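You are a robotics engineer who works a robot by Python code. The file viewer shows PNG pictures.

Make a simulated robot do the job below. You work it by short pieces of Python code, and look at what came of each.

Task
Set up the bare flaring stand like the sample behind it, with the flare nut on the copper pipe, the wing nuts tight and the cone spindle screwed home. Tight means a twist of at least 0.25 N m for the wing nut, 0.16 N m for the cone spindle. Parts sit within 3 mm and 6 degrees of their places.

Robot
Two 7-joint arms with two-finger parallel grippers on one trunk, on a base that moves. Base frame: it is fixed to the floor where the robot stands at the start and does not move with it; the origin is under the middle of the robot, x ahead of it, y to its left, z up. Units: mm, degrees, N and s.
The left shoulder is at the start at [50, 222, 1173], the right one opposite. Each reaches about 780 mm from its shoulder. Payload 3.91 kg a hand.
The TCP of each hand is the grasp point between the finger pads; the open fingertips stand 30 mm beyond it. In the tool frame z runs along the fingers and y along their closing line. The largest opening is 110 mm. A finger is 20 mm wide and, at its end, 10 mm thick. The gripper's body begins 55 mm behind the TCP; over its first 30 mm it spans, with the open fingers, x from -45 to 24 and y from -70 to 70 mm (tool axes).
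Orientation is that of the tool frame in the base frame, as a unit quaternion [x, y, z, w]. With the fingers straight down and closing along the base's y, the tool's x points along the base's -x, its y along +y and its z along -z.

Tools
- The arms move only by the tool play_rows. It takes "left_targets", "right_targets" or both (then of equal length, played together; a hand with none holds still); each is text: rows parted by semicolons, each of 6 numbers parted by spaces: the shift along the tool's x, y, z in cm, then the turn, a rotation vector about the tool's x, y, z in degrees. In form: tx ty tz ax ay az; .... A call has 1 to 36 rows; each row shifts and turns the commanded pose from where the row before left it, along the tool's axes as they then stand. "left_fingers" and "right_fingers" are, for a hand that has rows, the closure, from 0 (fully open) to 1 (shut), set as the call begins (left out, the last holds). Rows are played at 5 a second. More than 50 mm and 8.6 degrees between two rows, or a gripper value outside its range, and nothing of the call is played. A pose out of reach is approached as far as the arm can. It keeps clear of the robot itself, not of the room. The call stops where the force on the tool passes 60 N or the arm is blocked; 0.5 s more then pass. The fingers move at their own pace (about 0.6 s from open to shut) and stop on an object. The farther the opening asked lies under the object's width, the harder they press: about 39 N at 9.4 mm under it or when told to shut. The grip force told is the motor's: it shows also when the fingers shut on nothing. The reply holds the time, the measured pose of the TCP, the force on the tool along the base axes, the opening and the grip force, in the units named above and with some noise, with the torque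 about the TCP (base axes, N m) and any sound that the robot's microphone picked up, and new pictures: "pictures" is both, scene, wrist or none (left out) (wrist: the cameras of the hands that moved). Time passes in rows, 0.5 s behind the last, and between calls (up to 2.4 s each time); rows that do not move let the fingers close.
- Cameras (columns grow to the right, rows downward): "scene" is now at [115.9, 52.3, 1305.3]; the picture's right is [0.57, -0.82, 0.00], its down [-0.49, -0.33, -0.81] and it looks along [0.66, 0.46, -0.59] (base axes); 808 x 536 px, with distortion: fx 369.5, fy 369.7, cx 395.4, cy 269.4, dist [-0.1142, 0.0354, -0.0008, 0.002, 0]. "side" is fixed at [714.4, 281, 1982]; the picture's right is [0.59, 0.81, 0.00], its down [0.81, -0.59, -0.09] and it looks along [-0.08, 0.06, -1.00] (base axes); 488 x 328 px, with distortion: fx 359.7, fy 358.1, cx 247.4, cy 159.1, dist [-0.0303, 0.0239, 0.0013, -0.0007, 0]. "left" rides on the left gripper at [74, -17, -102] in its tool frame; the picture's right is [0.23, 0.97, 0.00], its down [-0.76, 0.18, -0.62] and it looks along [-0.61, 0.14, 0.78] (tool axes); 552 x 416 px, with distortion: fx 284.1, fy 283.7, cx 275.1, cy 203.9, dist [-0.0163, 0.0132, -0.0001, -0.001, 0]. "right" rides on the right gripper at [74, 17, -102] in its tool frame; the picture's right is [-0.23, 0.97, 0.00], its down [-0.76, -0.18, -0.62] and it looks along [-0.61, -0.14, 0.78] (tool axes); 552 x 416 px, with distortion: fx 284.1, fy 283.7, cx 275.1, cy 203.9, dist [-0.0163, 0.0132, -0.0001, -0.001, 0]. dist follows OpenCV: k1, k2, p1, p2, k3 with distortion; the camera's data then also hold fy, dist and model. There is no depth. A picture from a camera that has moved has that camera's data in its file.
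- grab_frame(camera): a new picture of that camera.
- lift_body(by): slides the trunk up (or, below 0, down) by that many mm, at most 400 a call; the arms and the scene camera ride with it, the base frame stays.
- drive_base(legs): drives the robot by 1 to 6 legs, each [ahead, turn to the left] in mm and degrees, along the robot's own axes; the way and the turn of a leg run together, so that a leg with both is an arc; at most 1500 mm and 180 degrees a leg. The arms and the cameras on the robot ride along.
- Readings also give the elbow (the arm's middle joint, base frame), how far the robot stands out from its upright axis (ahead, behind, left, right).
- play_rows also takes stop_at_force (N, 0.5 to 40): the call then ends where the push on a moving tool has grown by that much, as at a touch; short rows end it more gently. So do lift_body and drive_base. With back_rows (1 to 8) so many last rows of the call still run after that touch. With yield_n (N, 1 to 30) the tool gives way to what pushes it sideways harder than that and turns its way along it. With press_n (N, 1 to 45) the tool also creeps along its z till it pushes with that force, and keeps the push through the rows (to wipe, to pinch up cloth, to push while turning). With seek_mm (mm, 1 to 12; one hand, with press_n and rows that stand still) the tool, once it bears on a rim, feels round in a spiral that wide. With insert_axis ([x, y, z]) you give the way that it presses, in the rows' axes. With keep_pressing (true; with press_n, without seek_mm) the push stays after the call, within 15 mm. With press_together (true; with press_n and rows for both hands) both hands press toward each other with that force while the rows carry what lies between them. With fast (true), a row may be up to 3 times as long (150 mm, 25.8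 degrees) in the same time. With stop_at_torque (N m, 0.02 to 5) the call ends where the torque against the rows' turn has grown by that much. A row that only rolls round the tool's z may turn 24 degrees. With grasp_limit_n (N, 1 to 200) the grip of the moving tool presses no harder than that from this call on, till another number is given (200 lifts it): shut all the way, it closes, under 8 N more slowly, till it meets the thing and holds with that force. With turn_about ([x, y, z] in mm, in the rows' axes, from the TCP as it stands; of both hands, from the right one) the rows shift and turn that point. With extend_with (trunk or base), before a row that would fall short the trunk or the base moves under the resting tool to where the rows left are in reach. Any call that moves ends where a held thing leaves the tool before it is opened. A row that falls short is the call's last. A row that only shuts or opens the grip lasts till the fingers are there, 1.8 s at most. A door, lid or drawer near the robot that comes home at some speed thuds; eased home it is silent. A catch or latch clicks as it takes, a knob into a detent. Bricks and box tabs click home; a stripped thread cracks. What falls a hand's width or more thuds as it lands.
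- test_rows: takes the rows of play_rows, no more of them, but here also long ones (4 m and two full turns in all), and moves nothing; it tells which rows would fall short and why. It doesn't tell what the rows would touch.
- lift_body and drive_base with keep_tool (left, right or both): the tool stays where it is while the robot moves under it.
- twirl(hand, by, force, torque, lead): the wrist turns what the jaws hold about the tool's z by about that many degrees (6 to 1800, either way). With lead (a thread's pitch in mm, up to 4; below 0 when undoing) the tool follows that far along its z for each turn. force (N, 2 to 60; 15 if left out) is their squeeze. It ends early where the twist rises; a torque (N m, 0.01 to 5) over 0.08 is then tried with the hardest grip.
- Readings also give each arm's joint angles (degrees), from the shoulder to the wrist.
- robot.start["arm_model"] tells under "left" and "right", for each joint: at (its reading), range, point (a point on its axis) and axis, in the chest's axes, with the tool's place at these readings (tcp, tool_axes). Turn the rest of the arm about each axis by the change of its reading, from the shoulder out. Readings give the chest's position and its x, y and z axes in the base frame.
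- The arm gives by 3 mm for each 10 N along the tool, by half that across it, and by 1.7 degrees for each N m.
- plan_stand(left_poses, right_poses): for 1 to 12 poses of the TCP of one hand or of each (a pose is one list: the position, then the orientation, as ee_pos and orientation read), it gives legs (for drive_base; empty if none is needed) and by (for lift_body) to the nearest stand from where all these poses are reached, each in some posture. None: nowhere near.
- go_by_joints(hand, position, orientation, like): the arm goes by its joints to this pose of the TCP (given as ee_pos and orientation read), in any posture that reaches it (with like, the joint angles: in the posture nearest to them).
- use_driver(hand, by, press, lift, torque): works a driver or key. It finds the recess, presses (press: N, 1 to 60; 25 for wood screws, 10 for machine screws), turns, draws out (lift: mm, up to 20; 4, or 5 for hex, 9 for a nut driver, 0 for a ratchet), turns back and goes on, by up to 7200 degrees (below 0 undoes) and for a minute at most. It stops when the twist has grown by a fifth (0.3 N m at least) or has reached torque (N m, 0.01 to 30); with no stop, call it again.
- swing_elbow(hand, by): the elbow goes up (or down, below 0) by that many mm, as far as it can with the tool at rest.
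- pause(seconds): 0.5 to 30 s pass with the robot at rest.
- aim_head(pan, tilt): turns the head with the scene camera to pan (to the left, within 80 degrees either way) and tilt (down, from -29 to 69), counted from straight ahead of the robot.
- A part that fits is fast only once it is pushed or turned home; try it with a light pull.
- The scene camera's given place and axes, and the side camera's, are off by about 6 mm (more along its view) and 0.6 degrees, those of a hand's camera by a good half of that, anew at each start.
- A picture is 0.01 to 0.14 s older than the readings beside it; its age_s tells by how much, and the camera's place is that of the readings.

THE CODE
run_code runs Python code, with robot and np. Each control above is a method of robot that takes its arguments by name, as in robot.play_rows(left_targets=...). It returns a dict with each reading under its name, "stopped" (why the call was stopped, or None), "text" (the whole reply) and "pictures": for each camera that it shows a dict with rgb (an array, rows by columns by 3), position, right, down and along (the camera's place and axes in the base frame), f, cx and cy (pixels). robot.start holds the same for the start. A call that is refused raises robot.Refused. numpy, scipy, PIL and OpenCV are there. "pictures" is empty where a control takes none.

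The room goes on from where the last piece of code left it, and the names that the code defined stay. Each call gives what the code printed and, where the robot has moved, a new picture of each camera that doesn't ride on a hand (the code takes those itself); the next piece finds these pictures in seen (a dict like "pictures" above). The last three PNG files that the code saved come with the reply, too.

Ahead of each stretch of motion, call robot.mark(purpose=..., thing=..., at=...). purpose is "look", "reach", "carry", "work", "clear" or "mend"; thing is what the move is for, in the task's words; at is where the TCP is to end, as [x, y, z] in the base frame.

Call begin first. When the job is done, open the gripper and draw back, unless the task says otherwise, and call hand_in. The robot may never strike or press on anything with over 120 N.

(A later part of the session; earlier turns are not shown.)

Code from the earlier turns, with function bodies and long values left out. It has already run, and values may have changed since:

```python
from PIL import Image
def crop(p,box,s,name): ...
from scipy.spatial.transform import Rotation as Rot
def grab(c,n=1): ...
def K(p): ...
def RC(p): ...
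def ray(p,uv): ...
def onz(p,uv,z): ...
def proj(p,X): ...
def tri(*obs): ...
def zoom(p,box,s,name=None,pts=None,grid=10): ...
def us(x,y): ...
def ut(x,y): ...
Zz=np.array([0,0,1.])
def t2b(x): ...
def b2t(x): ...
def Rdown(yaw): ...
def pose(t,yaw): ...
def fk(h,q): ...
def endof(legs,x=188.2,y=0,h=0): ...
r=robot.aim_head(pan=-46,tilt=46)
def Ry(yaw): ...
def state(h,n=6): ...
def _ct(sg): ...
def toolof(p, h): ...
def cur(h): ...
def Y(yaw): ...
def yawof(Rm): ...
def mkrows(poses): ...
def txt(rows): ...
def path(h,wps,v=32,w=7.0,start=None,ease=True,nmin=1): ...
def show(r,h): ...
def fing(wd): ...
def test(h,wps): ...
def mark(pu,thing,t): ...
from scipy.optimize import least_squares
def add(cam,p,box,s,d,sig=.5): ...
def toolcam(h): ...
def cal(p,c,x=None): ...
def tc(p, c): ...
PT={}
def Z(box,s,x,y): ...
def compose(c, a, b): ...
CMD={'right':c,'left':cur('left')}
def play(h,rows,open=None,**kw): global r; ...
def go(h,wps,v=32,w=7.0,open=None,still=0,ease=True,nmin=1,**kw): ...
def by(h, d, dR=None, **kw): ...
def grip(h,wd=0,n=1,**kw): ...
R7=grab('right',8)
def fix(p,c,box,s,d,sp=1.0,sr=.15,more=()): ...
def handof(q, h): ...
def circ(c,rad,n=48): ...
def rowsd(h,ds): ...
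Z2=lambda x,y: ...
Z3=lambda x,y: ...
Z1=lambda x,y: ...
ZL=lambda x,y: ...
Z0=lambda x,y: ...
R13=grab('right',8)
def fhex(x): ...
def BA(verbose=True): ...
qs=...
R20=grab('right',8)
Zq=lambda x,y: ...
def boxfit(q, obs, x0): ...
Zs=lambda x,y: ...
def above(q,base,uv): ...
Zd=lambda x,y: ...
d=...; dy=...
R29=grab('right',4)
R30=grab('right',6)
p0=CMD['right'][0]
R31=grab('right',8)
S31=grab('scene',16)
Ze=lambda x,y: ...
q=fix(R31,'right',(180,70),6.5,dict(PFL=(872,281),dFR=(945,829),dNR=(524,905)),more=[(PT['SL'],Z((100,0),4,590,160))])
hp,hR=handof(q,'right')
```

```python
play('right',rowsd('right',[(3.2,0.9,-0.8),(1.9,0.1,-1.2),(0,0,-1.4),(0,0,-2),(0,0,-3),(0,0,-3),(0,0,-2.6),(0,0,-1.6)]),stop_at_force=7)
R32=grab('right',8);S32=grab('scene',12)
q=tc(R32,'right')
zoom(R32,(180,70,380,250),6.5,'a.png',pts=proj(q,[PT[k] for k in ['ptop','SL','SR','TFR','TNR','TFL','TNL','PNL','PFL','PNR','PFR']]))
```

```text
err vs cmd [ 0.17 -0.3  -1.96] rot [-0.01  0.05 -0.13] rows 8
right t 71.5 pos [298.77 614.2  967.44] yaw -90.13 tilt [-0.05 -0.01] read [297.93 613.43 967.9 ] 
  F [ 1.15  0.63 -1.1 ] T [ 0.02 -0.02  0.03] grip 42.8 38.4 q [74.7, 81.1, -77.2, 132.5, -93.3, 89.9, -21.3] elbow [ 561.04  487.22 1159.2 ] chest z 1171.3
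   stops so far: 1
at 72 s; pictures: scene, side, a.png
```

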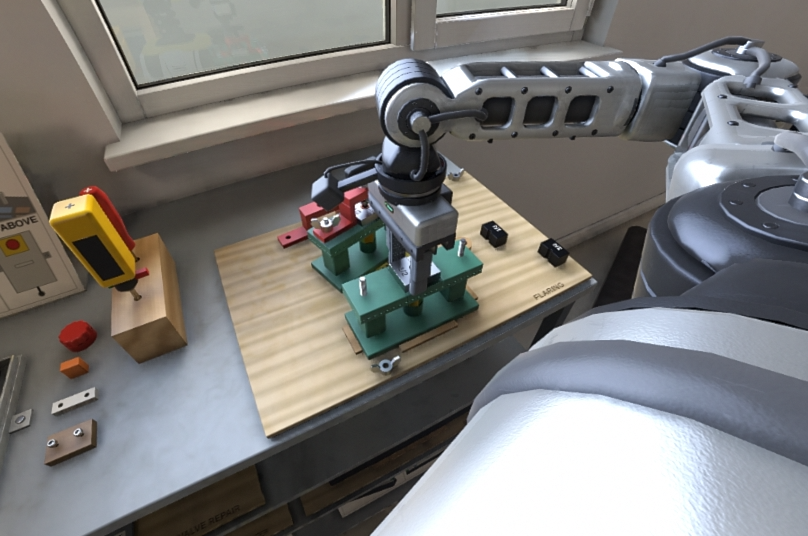

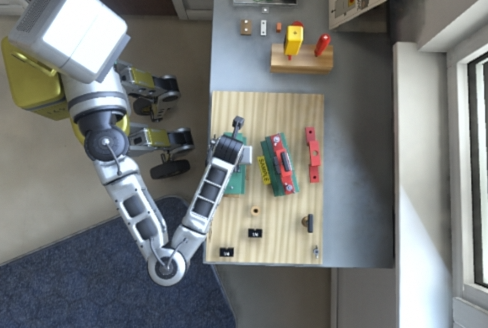

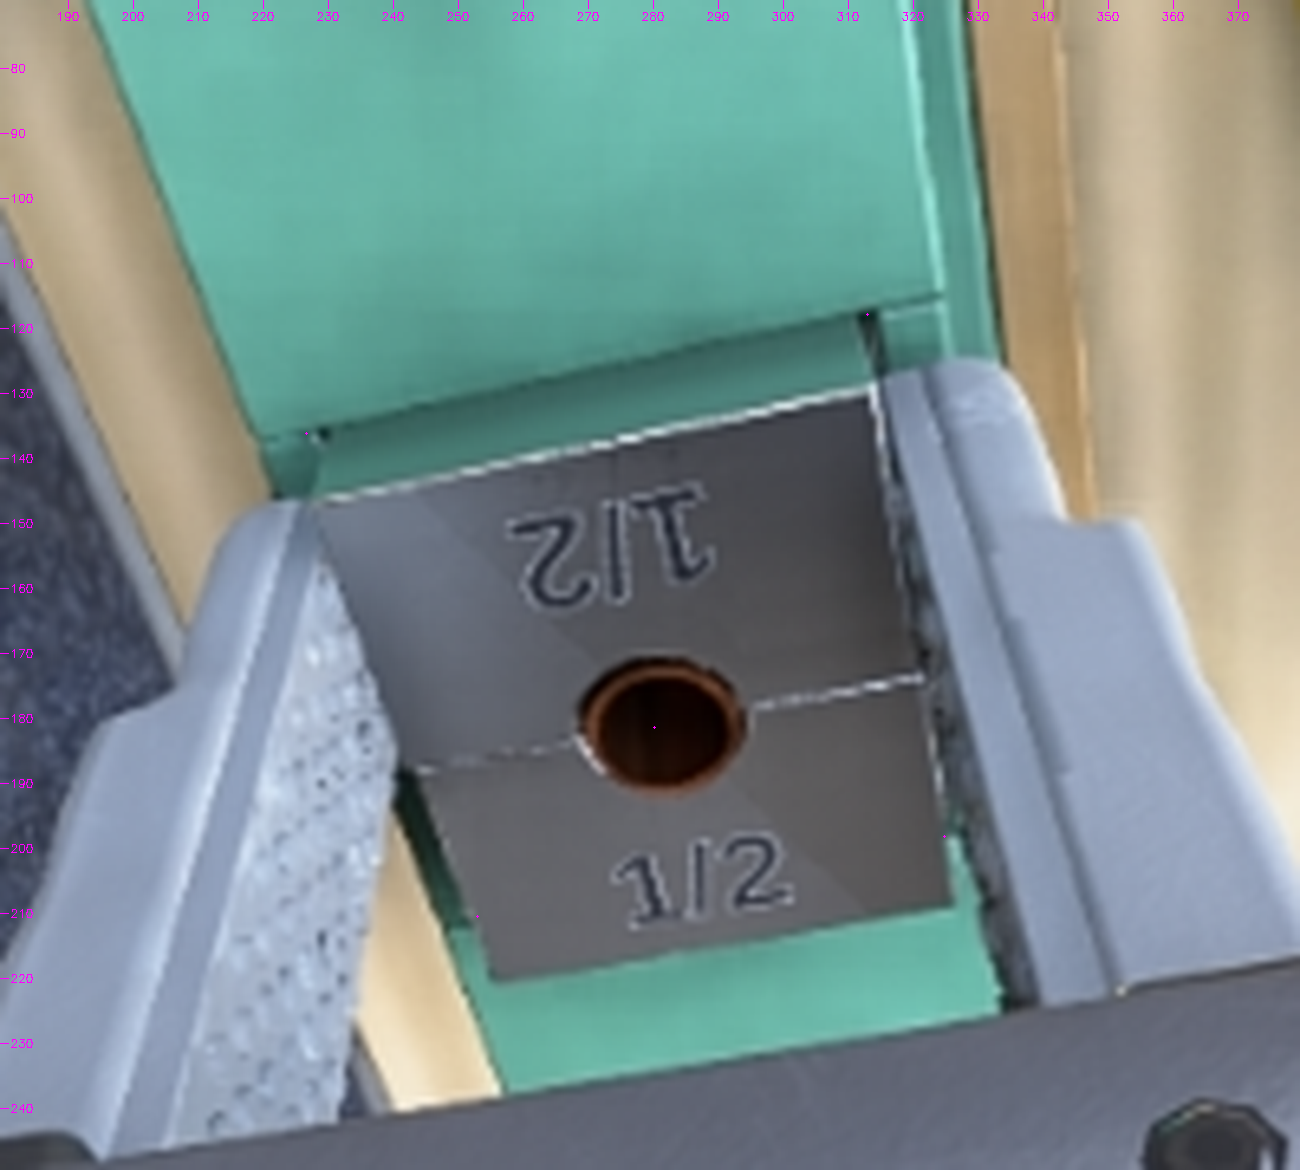

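```python
mark('clear','die half',(298.7,614,1000))
grip('right',52,n=1)
mark('reach','yoke',(271.1,862.3,917))
p0=CMD['right'][0]
go('right',[((p0[0],p0[1],1005),None),((295,650,1062),-89)],v=32,ease=False)
R33=grab('right',6);S33=grab('scene',10)
go('right',[((289,715,1080),-88),((277,825,1076),-85),((271.1,862.3,1010),-84.2),((271.1,862.3,955),-84.2)],v=32,open=38,still=1)
R34=grab('right',8);S34=grab('scene',10)
q=tc(R34,'right')
zoom(R34,(0,0,552,260),2.5,'a.png',grid=50)
zoom(R34,(190,0,360,230),5,'b.png',pts=proj(q,[PT[k] for k in ['y1','y2','yC']]))
zoom(S34,(300,150,500,330),6,'c.png')
```

```text
err vs cmd [-0.13 -0.33 -1.97] rot [ 0.01  0.05 -0.09] rows 1
right t 72.1 pos [298.47 614.17 967.43] yaw -90.09 tilt [-0.05  0.01] read [297.71 613.39 967.9 ] 
  F [-0.32  0.26 -0.3 ] T [-0.03  0.02  0.  ] grip 51.3 0.0 q [74.6, 81.1, -77.2, 132.5, -93.3, 89.8, -21.3] elbow [ 561.04  487.22 1159.2 ] chest z 1171.3
   stops so far: 1
err vs cmd [-1.39 -0.96  0.48] rot [ 0.    0.17 -0.27] rows 4
right t 73.4 pos [ 293.61  649.04 1062.48] yaw -89.27 tilt [-0.17  0.  ] read [ 294.05  649.53 1062.8 ] 
  F [ 0.48 -0.13  0.4 ] T [ 0.03 -0.    0.02] grip 51.3 0.0 q [85.6, 74.5, -68.8, 122.3, -81.7, 104.8, -24.5] elbow [ 539.69  520.63 1176.4 ] chest z 1175.6
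   stops so far: 1
err vs cmd [ 0.6   0.22 -0.57] rot [-0.3   0.09 -0.36] rows 13
right t 76.2 pos [271.7  862.52 954.43] yaw -84.56 tilt [-0.09 -0.3 ] read [271.6 863.1 953.7] 
  F [-0.08 -0.06  0.  ] T [ 0.05 -0.03 -0.01] grip 37.8 0.1 q [80.3, 44.0, -77.7, 61.5, -98.5, 91.7, -61.3] elbow [ 418.22  613.22 1137.5 ] chest z 1174.9
   stops so far: 1
at 76 s; pictures: scene, side, a.png, b.png, c.png
```

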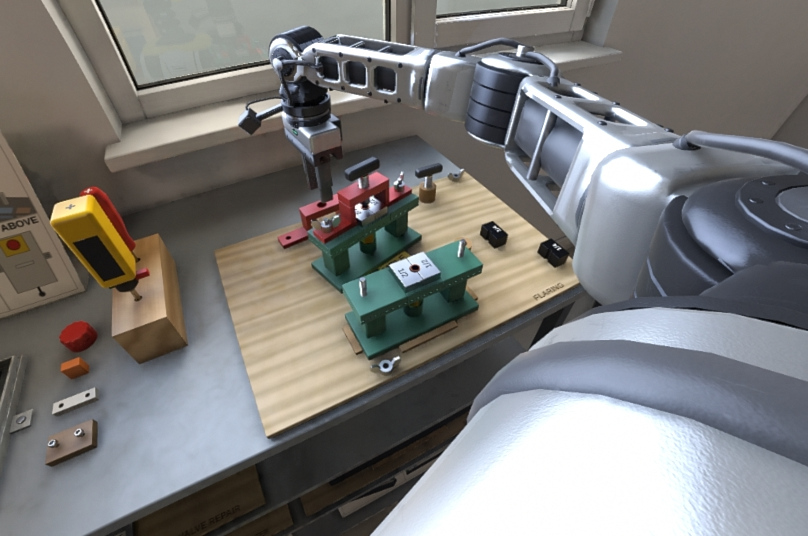

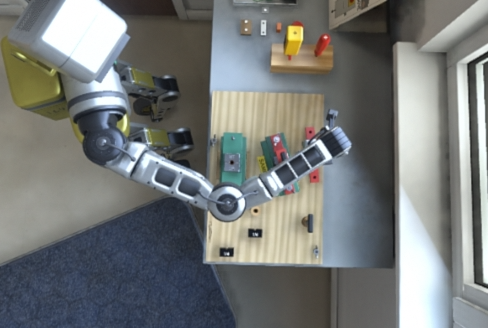

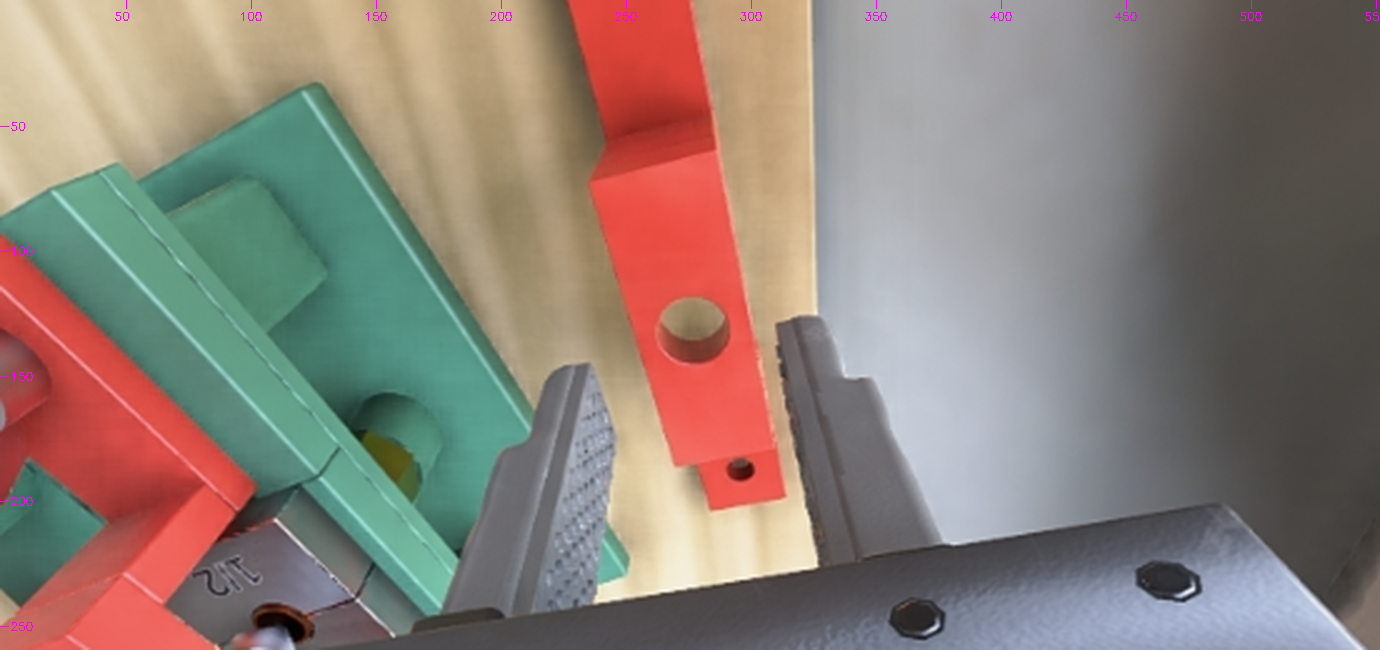

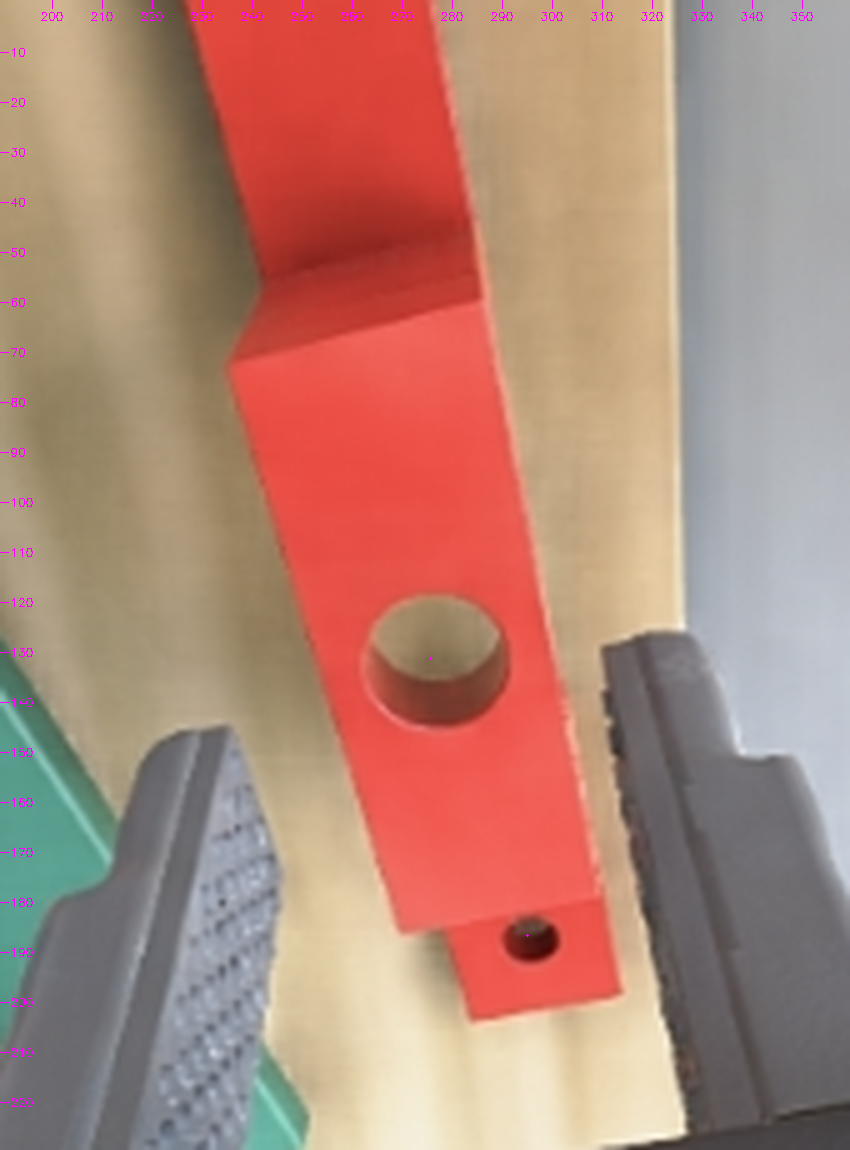

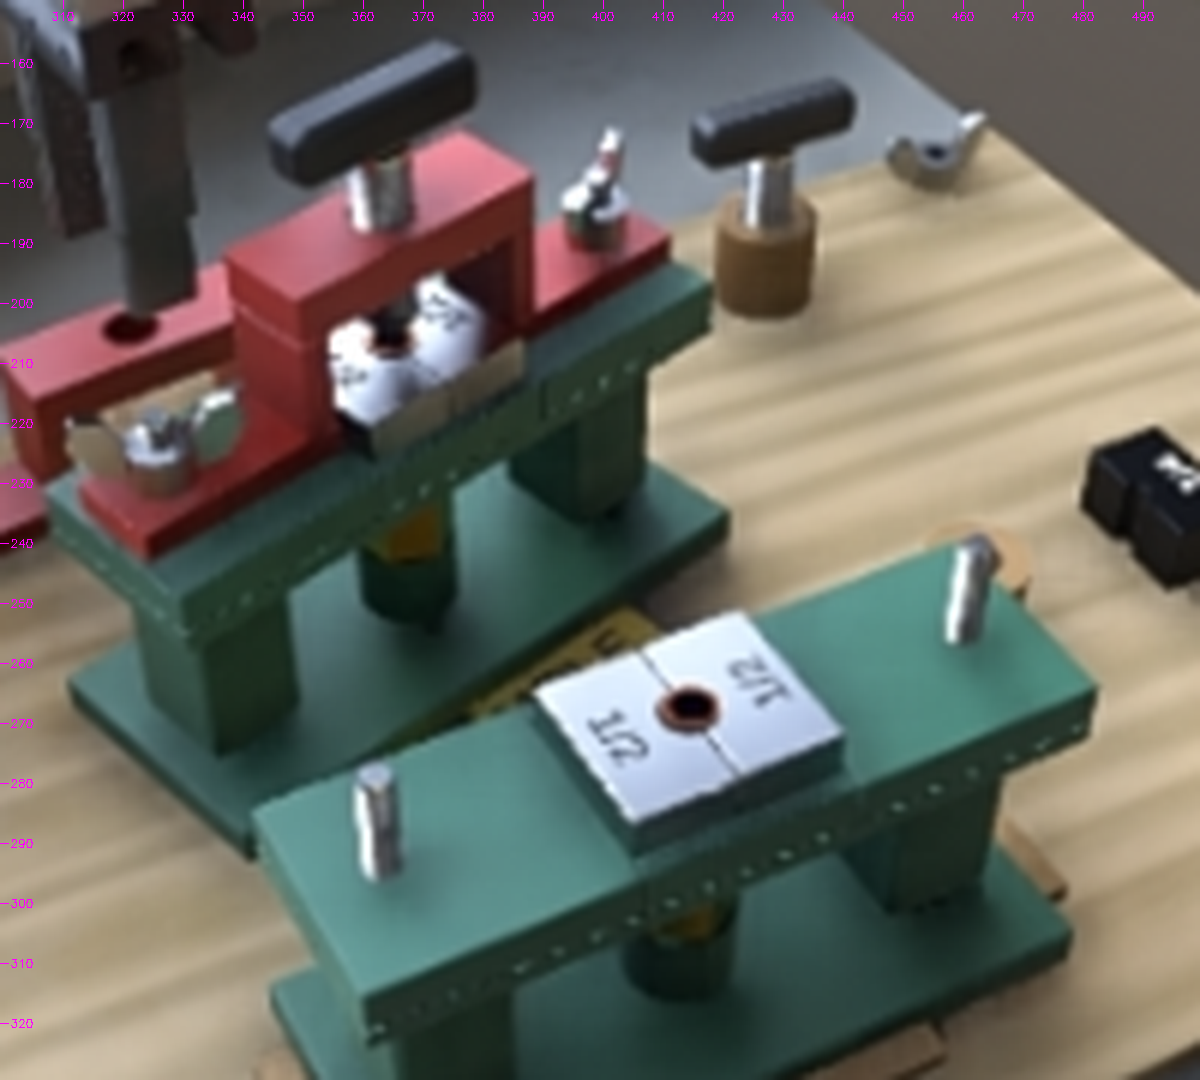

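```python
hp,hR=handof(q,'right')
Zy=lambda x,y:Z((190,0),5,x,y)
for z in [896,898,900]:
    A=np.array([onz(q,Zy(*a),z) for a in [(228,364),(484,298),(604,894),(399,936)]]);ax=A[2]+A[3]-A[0]-A[1]
    print(z,np.linalg.norm(ax)/2,np.linalg.norm(A[1]+A[2]-A[0]-A[3])/2,np.degrees(np.arctan2(ax[1],ax[0]))-90,A.mean(0),onz(q,Zy(436,662),z))
    if z==898: d=A.mean(0)-hp;dy=np.degrees(np.arctan2(ax[1],ax[0]))-90-yawof(hR)
for z in [854,856]: print(onz(q,Zy(531,940),z),np.linalg.norm(onz(q,Zy(501,943),z)-onz(q,Zy(560,936),z)))
print('hole',np.linalg.norm(onz(q,Zy(361,662),898)-onz(q,Zy(511,662),898)),d,dy)
by('right',(d[0],d[1],d[2]+18),dR=(0.2,0,dy),v=14,still=1)
grip('right',0,n=2)
R35=grab('right',6)
if 20<r['right_grip_width']<28:
    mark('carry','yoke',(311.2,613.4,1003))
    p0=CMD['right'][0]
    go('right',[((p0[0],p0[1],1030),None),((274,840,1098),-85),((285,770,1108),-87),((300,690,1100),-89),((310.5,618,1065),-90),((310.8,613.8,1038),-90)],v=32,still=2)
R36=grab('right',8);S36=grab('scene',16)
q=tc(R36,'right')
zoom(R36,(170,0,400,250),5,'a.png',pts=proj(q,[PT[k] for k in ['ptop','SL','SR','TFR','TNR','TFL','TNL','PNL','PFL','PNR','PFR']]))
zoom(S36,(330,200,500,330),8,'b.png')
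```

```text
896 76.91729410358602 28.575300759142223 -84.12167022998409 [272.86 862.6  896.  ] [272.82 862.47 896.  ]
898 75.97180010337756 28.22404327229486 -84.12167022998418 [271.96 862.72 898.  ] [271.92 862.58 898.  ]
900 75.02630610316909 27.872785785447554 -84.12167022998413 [271.05 862.83 900.  ] [271.01 862.7  900.  ]
[345.96 869.96 854.  ] 10.46498352246911
[344.53 869.98 856.  ] 10.36273792641161
hole 18.09525774459681 [  0.25   0.19 -56.43] 0.4416318995770325
err vs cmd [ 0.09 -0.7  -1.2 ] rot [-0.07  0.01 -0.31] rows 6
right t 77.5 pos [271.44 861.79 915.36] yaw -84.07 tilt [-0.01  0.13] read [272.46 863.13 915.3 ] 
  F [-0.42  0.06 -0.4 ] T [ 0.    0.01 -0.01] grip 37.8 0.1 q [76.4, 43.3, -78.6, 60.3, -99.7, 86.8, -62.2] elbow [ 414.49  612.5  1122.  ] chest z 1174.9
   stops so far: 1
err vs cmd [ 0.01 -0.05 -2.48] rot [ 0.04  0.21 -0.21] rows 2
right t 78.3 pos [271.36 862.44 914.09] yaw -83.97 tilt [-0.21  0.24] read [272.17 863.03 915.5 ] 
  F [ 0.29 -0.54 -1.3 ] T [0.03 0.07 0.03] grip 27.7 38.4 q [76.3, 43.5, -78.4, 60.6, -99.6, 86.5, -62.2] elbow [ 417.39  613.97 1123.8 ] chest z 1174.9
   stops so far: 1
err vs cmd [ 1.36 -2.12 -1.63] rot [ 0.23  0.2  -0.08] rows 18
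right t 82.0 pos [ 312.16  611.68 1036.37] yaw -90.08 tilt [-0.2   0.23] read [ 313.4   610.68 1036.7 ] 
  F [-1.39  0.82 -3.7 ] T [ 0.01 -0.01  0.03] grip 27.7 38.7 q [93.0, 83.8, -80.8, 132.0, -81.7, 98.5, -23.5] elbow [ 564.01  475.13 1178.1 ] chest z 1172.8
   stops so far: 1
at 82 s; pictures: scene, side, a.png, b.png
```

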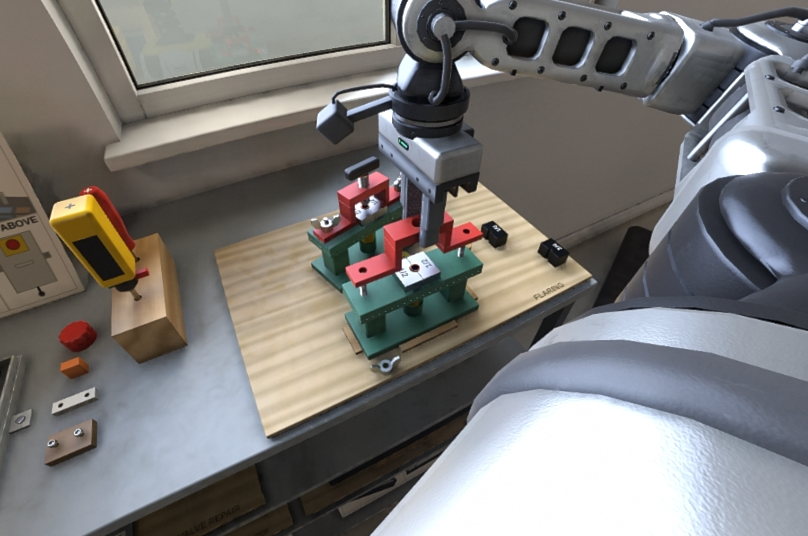

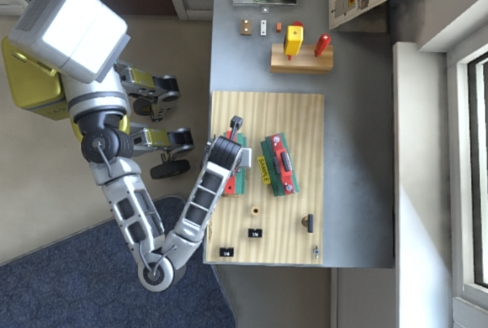

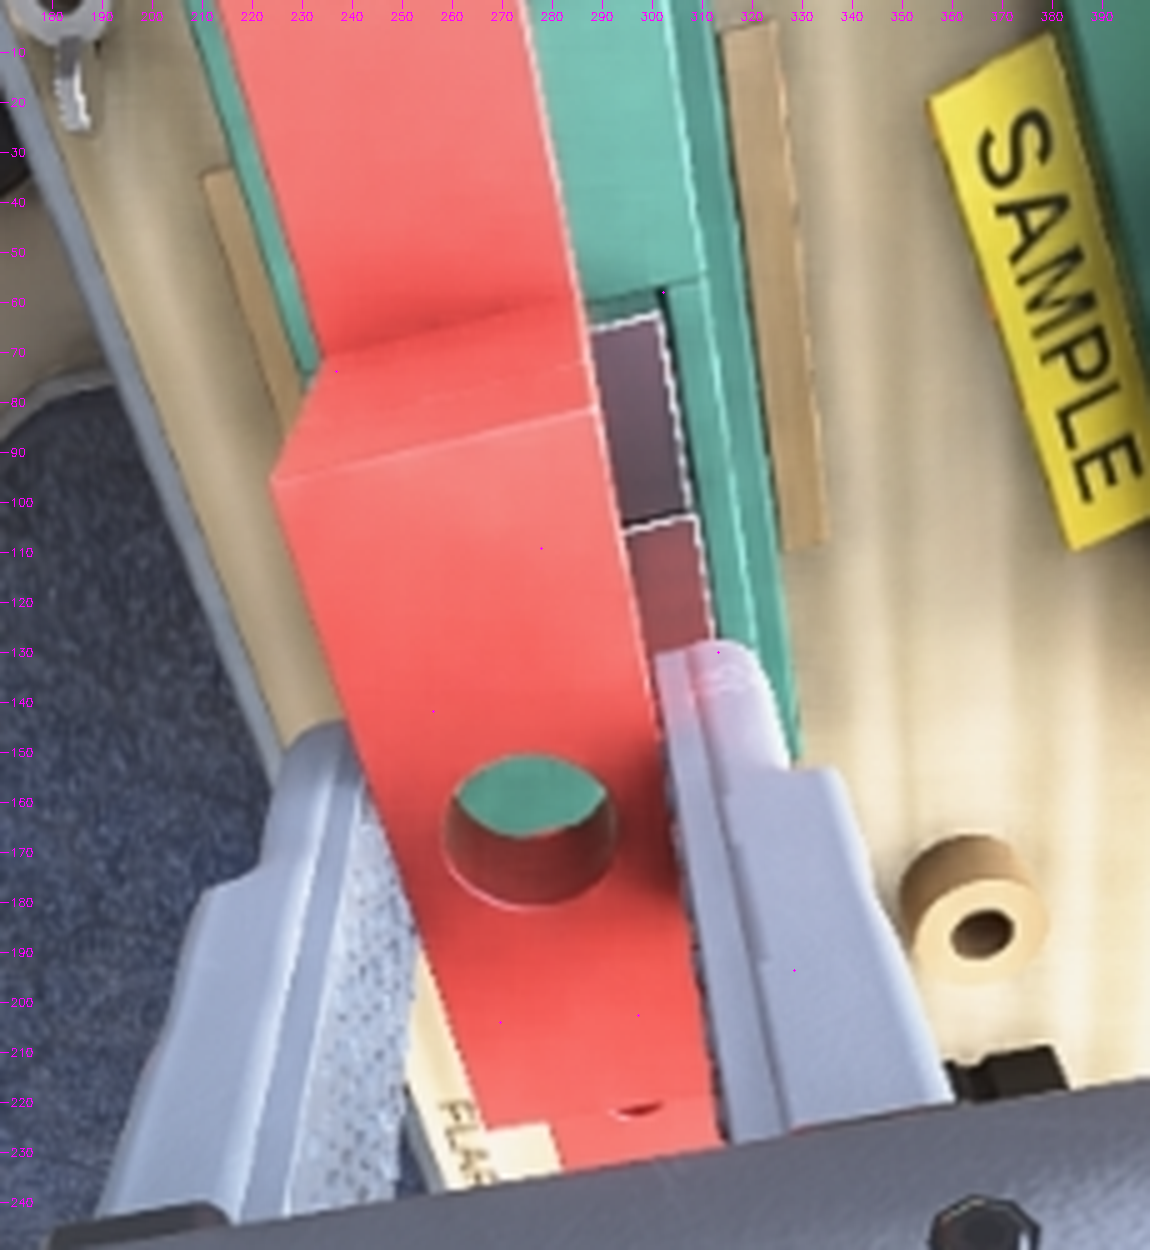

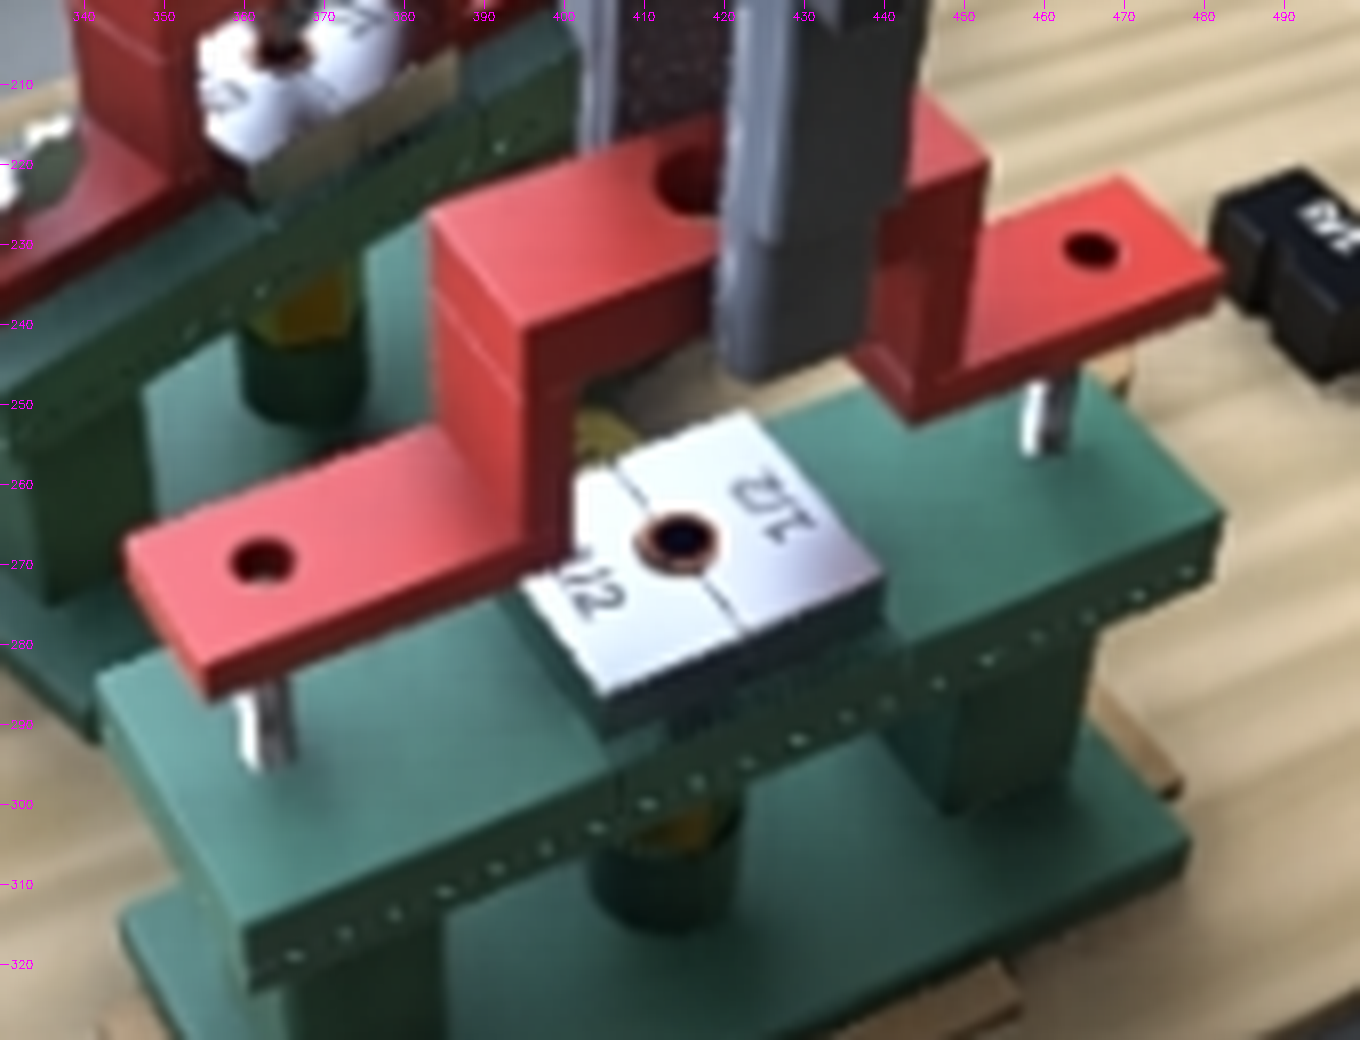

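```python
Zh=lambda x,y:Z((170,0),5,x,y);Zc=lambda x,y:Z((330,200),8,x,y)
q7=fix(R7,'right',(180,20),6,dict(PNL=(329,315),PFL=(713,222),PFR=(783,650),PNR=(448,716),SK=(568,369)))
PT['hold']=onz(q7,Z((180,20),6,1097,984),867);PT['lab1']=onz(q7,Z((180,20),6,1205,532),847.5);PT['dFM']=np.array([311.5,634.73,945.8])
q=fix(R36,'right',(170,0),5,dict(PFL=(664,287),hold=(982,934),lab1=(1073,551),dFM=(697,513)))
hp,hR=handof(q,'right');print(hp,yawof(hR),np.degrees(hR[:2,2]))
qs=fix(S36,'scene',(330,200),8,dict(TNL=(247,934),TFL=(96,679),TNR=(1226,511),dFR=(743,410),dNR=(884,571),BFL=(119,913),BNR=(1191,836)))
def fy(x):
    Rz=Rot.from_rotvec([0,x[7],x[3]],degrees=True).as_matrix();P_=lambda a,b,c:x[:3]+Rz@np.array([a,b,c]);L,W,H=x[4:7]
    ob=[(q,P_(-L,-W,0),Zh(270,483)),(q,P_(-L,W,0),Zh(599,407)),(q,P_(0,0,0),Zh(529,833)),(q,P_(L,-W,0),Zh(484,1131)),(q,P_(-L,-W,-H),Zh(323,357)),
        (qs,P_(-L,-W,0),Zc(522,330)),(qs,P_(-L,W,0),Zc(426,212)),(qs,P_(L,-W,0),Zc(992,156)),(qs,P_(-72,0,-H),Zc(263,562)),(qs,P_(72,0,-H),Zc(1090,250)),(qs,P_(-L,-W,-H),Zc(522,537))]
    e=[proj(a,b)[0]-c for a,b,c in ob]
    for uv,sg in [(Zh(223,10),-1),(Zh(529,10),1)]: e.append([((Rz.T@(onz(q,uv,x[2]-H)-x[:3]))[1]-sg*W)*2])
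    return np.concatenate(e+[[x[7]/.5]])
o=least_squares(fy,[311,613,1020,0,38,14,42,0]);print(o.x,np.abs(o.fun).max())
print('stand',PT['SK'],np.degrees(np.arctan2(*(PT['SR']-PT['SL'])[[1,0]])))
```

```text
fix right [ 0.   -0.59 -0.15  0.02  0.    0.01] rms 0.19
fix right [-0.08  0.31  0.97  0.06 -0.05  0.03] rms 0.24
[ 312.85  611.34 1035.73] -90.12938687290367 [-0.26  0.23]
fix scene [-0.36 -0.69  0.06 -0.03  0.04  0.05] rms 0.35
[ 312.21  611.22 1020.02   -0.52   37.69   13.89   40.94   -0.01] 0.4521401151781106
stand [311.15 613.35 882.46] -0.25558549526949487
at 82 s; pictures: none, as the robot has not moved
```

```python
rows=rowsd('right',[(-1.0,1.9,-2.5),(0,0,-2.5),(0,0,-2.5),(0,0,-3)]+[(0,0,-4.8)]*5+[(0,0,-2.5),(0,0,-1.5)])
rows[0][5]=-0.15
play('right',rows,stop_at_force=7)
R37=grab('right',6);S37=grab('scene',12)
zoom(S37,(330,200,500,330),8,'b.png')
```

```text
err vs cmd [ 2.26 -1.43  0.97] rot [ 0.21  0.29 -0.28] rows 11
right t 84.4 pos [ 312.06  614.27 1000.47] yaw -90.13 tilt [-0.29  0.21] read [ 311.07  614.06 1001.3 ] 
  F [ 0.12 -0.16 -0.3 ] T [ 0.01 -0.01  0.01] grip 27.7 39.2 q [88.0, 83.8, -83.9, 132.2, -87.4, 93.0, -24.1] elbow [ 566.47  478.66 1172.6 ] chest z 1172.8
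   stops so far: 1
at 84 s; pictures: scene, side, b.png
```

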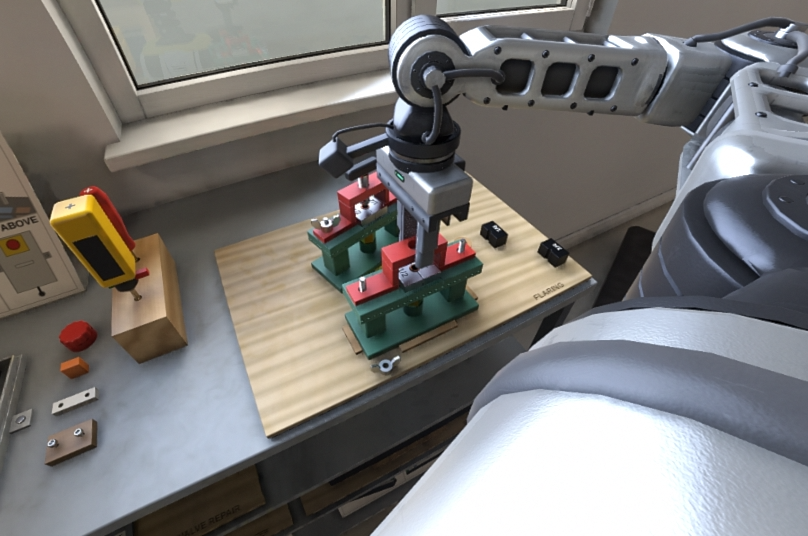

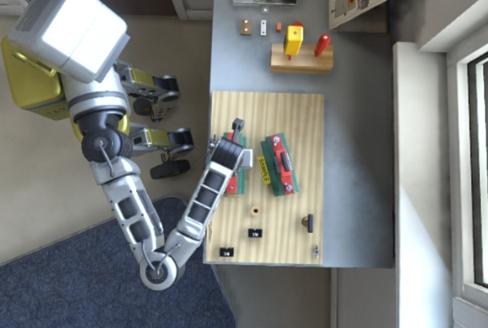

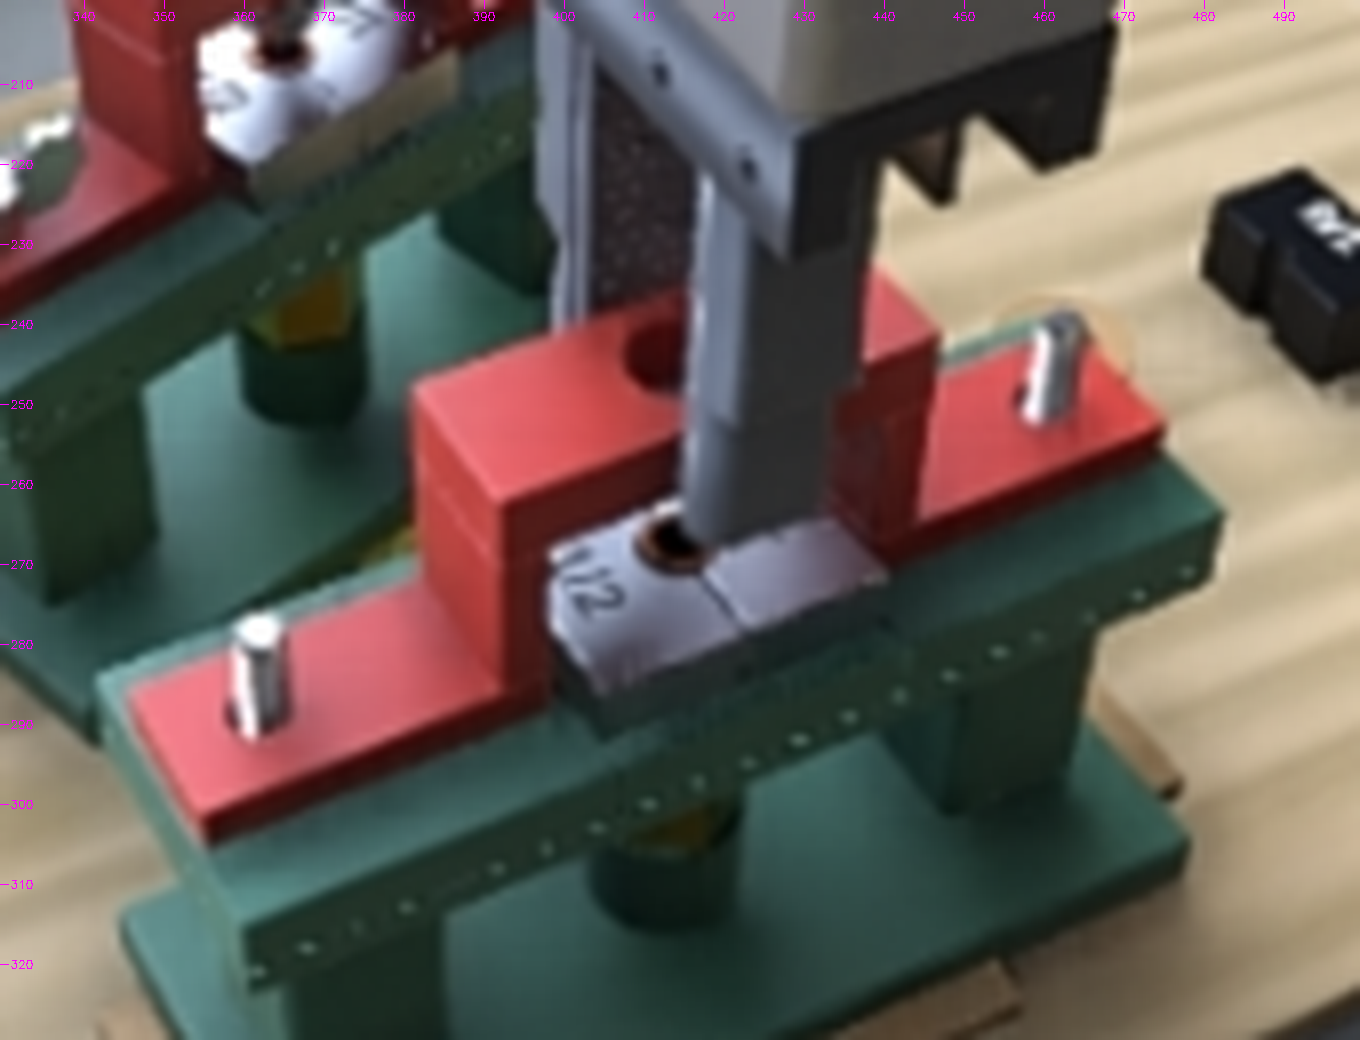

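```python
q13=tc(R13,'right')
zoom(R13,(0,70,180,190),7,'a.png')
Zw=lambda x,y:Z((0,0),2.5,x,y)
st=onz(q13,Zw(128,362),961.9);print('stud',st)
zoom(R20,(370,130,440,215),11,'b.png')
zoom(R31,(145,0,205,75),12,'c.png')
for ang in [40,45,50]:
    e=np.array([np.cos(np.radians(ang)),np.sin(np.radians(ang)),0]);nn=np.cross(Zz,e)
    out=[]
    for a in [(252,315),(295,288),(357,300),(384,347),(335,374),(258,370),(85,303),(0,322)]:
        o_,d_=ray(q13,Zw(*a));t=((st+nn*1.8-o_)@nn)/(d_@nn);P_=o_+t*d_;out.append([(P_-st)@e,P_[2]-943])
    print(ang,np.array(out).round(1).tolist())
```

```text
stud [380.59 779.78 961.9 ]
40 [[6.7, 9.8], [7.7, 2.4], [14.2, 2.6], [19.9, 11.6], [17.6, 18.0], [11.6, 19.5], [-6.5, 13.0], [-9.7, 18.7]]
45 [[7.5, 11.0], [8.6, 3.9], [15.5, 5.2], [21.3, 14.9], [19.0, 20.6], [12.7, 21.2], [-7.3, 11.9], [-11.0, 17.2]]
50 [[8.6, 12.4], [9.8, 5.7], [17.1, 8.4], [23.1, 18.6], [20.8, 23.7], [14.2, 23.2], [-8.3, 10.5], [-12.9, 15.2]]
at 84 s; pictures: a.png, b.png, c.png
```

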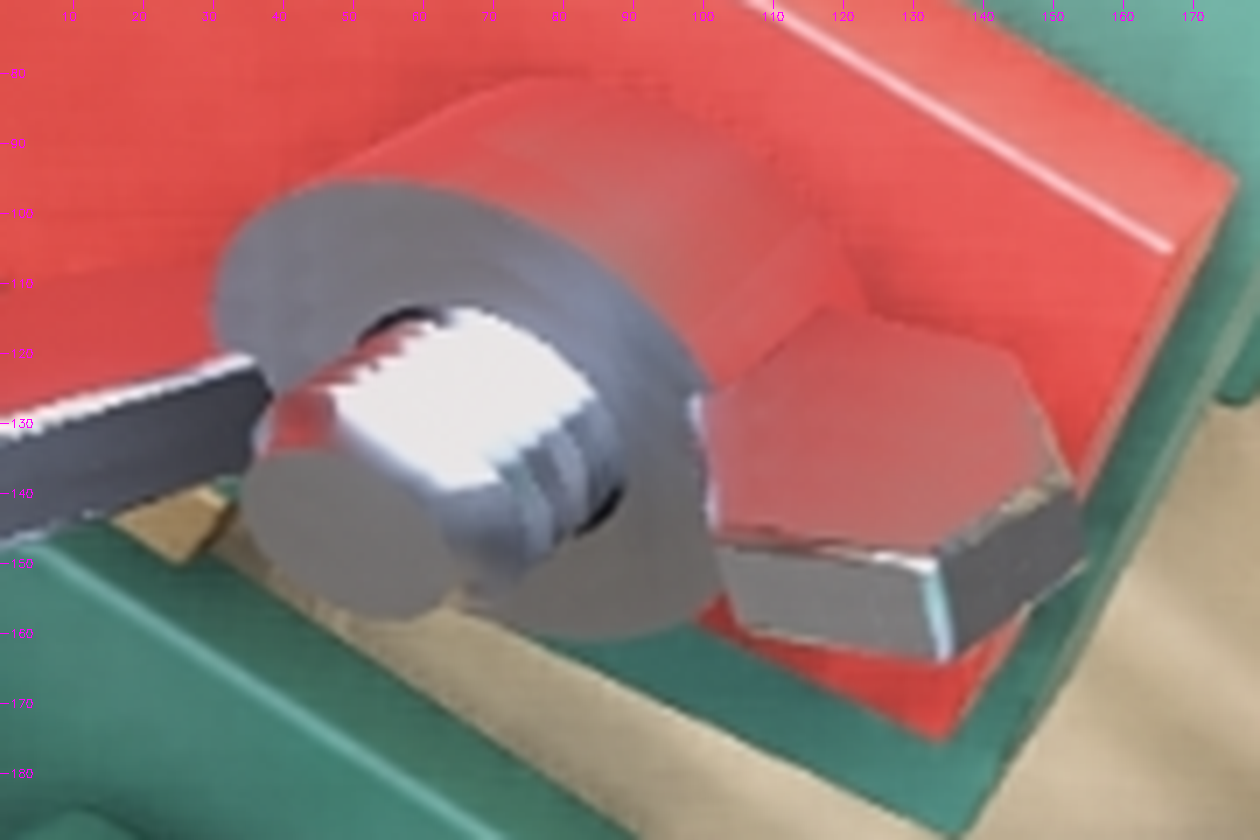

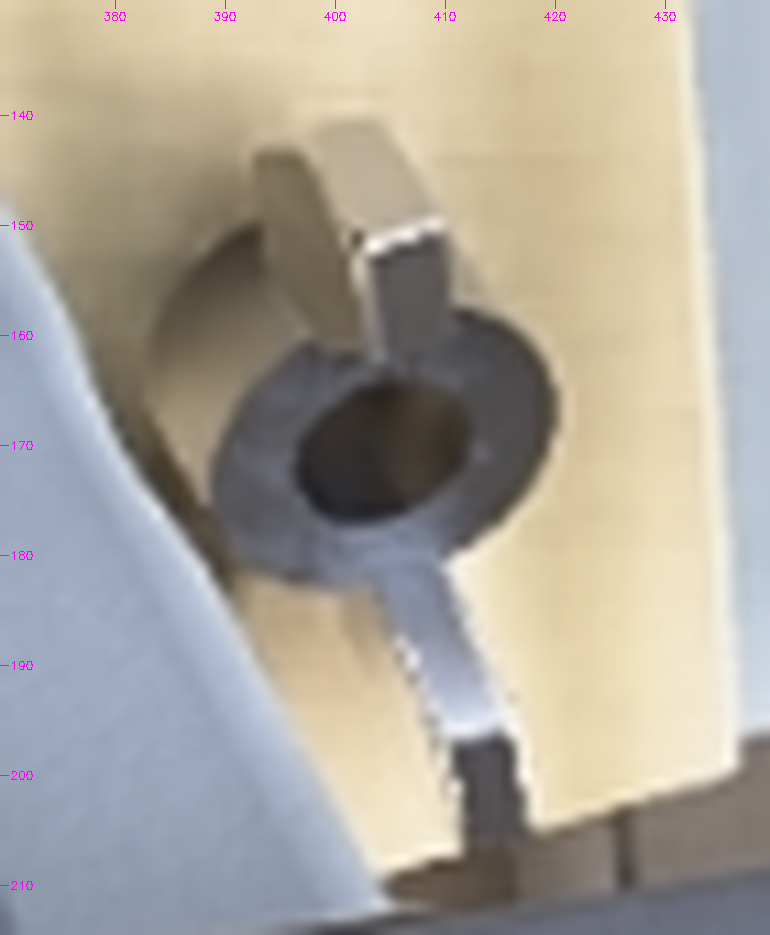

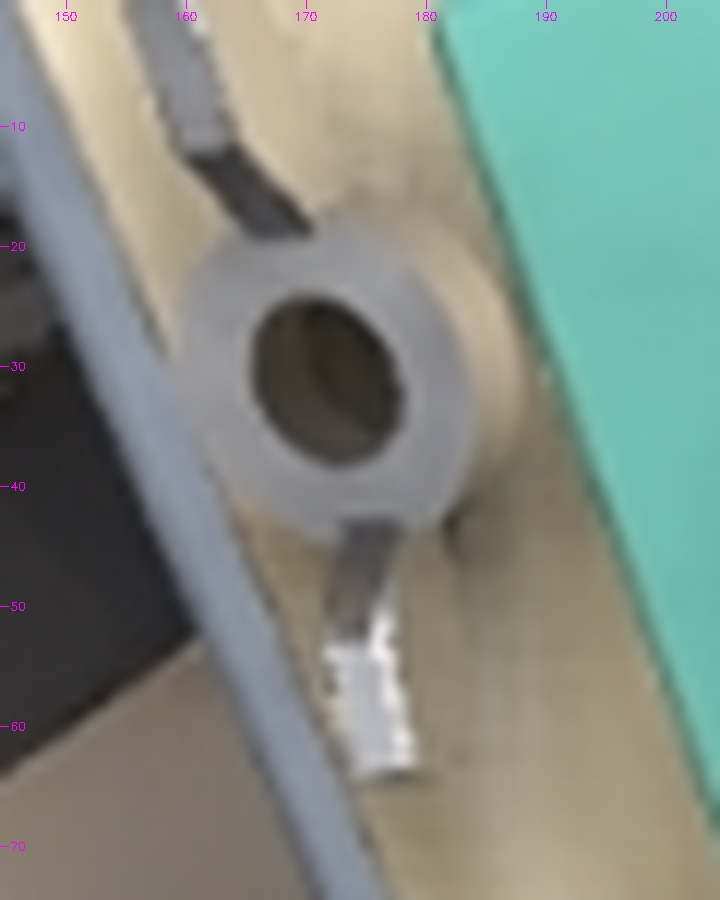

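```python
def YL(yaw,lean): return Y(yaw)@Rot.from_euler('y',lean,degrees=True).as_matrix()
print(YL(-180,15)[:,2])
test('right',[((311,614,1035),-90),((245,552,1020),-20),((235.4,551.9,980),-7),((235.4,551.9,889),-7),((235.4,551.9,1020),-7),((239,613.7,1020),-40),((239,613.7,1000),-40),((239,613.7,1000),-140),((239,613.7,980),-200),((239,613.7,980),-100),((239,613.7,980),0)])
for ln in [8,12,15,18]:
    test('right',[((311,614,1035),-90),((480,760,1020),YL(-160,ln/2)),((572,877.5,930),YL(-180,ln)),((572,868,888),YL(-180,ln))])
q31=fix(R31,'right',(180,70),6.5,dict(PFL=(872,281),dFR=(945,829),dNR=(524,905)),more=[(PT['SL'],Z((100,0),4,590,160))])
Zn=lambda x,y:Z((145,0),12,x,y)
a,b,c=onz(q31,Zn(328,380),859.2),onz(q31,Zn(283,237),859.2),onz(q31,Zn(372,521),859.2);print(a,b,c,np.degrees(np.arctan2(*(c-b)[[1,0]])))
b,c=onz(q31,Zn(209,150),869.2),onz(q31,Zn(386,772),869.2);print(b,c,np.degrees(np.arctan2(*(c-b)[[1,0]])))
print('hole',np.linalg.norm(onz(q31,Zn(251,365),859.2)-onz(q31,Zn(406,395),859.2)),'hub',np.linalg.norm(onz(q31,Zn(181,350),859.2)-onz(q31,Zn(477,410),859.2)))
```

```text
[-0.    0.26 -0.97]
every row is in reach
every row is in reach
every row is in reach
every row is in reach
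every row is in reach
fix right [ 0.33  0.33 -0.04 -0.04  0.04  0.  ] rms 0.14
[235.41 551.73 859.2 ] [228.37 552.39 859.2 ] [242.69 551.04 859.2 ] -5.389334178471016
[223.63 553.66 869.2 ] [254.19 549.46 869.2 ] -7.820390495181326
hole 8.801965802026407 hub 16.802360021257343
at 84 s; pictures: scene, side
```

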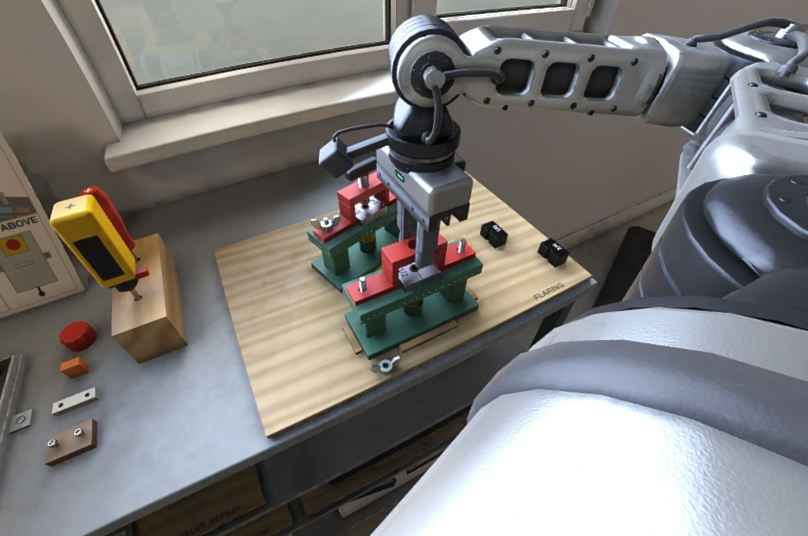

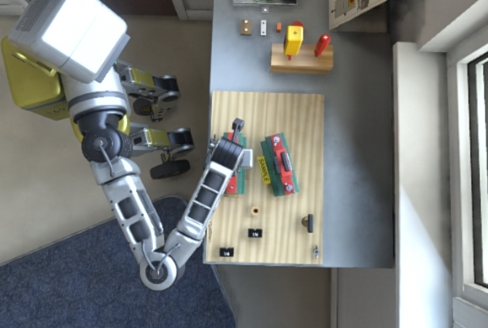

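```python
mark('clear','yoke',(311,614,1035))
grip('right',56,n=1)
mark('reach','wing nut',(235.4,551.7,889))
p0=CMD['right'][0]
go('right',[((p0[0],p0[1],1032),None),((262,566,1034),-40),((236,551,985),-12),((235,551.5,922),-7)],v=32,w=8,still=1)
R38=grab('right',8);S38=grab('scene',12)
q=tc(R38,'right')
zoom(R38,(0,0,552,260),2.5,'a.png',grid=50)
zoom(R38,(210,80,340,170),10,'b.png',pts=proj(q,[[235.41,551.73,859.2]]))
zoom(S38,(300,180,520,400),5,'c.png')
```

```text
err vs cmd [ 1.11 -0.95 -1.54] rot [ 0.22  0.21 -0.23] rows 1
right t 85.0 pos [310.91 614.75 997.96] yaw -90.08 tilt [-0.21  0.22] read [310.09 613.69 998.8 ] 
  F [-0.23 -0.68 -0.1 ] T [-0.01  0.01  0.  ] grip 55.5 0.0 q [87.8, 83.9, -84.0, 132.5, -87.8, 92.6, -23.9] elbow [ 563.92  478.21 1172.7 ] chest z 1172.7
   stops so far: 1
err vs cmd [-2.28 -1.36 -1.09] rot [-0.08 -0.   -0.2 ] rows 16
right t 88.4 pos [232.72 550.14 920.91] yaw -7.20 tilt [ 0.   -0.08] read [232.95 549.46 919.5 ] 
  F [ 0.24  0.18 -0.2 ] T [-0.   -0.01 -0.01] grip 55.5 0.1 q [79.3, 68.0, -95.5, 141.9, -104.5, 83.8, -80.4] elbow [ 521.58  543.41 1149.5 ] chest z 1172.5
   stops so far: 1
at 88 s; pictures: scene, side, a.png, b.png, c.png
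```

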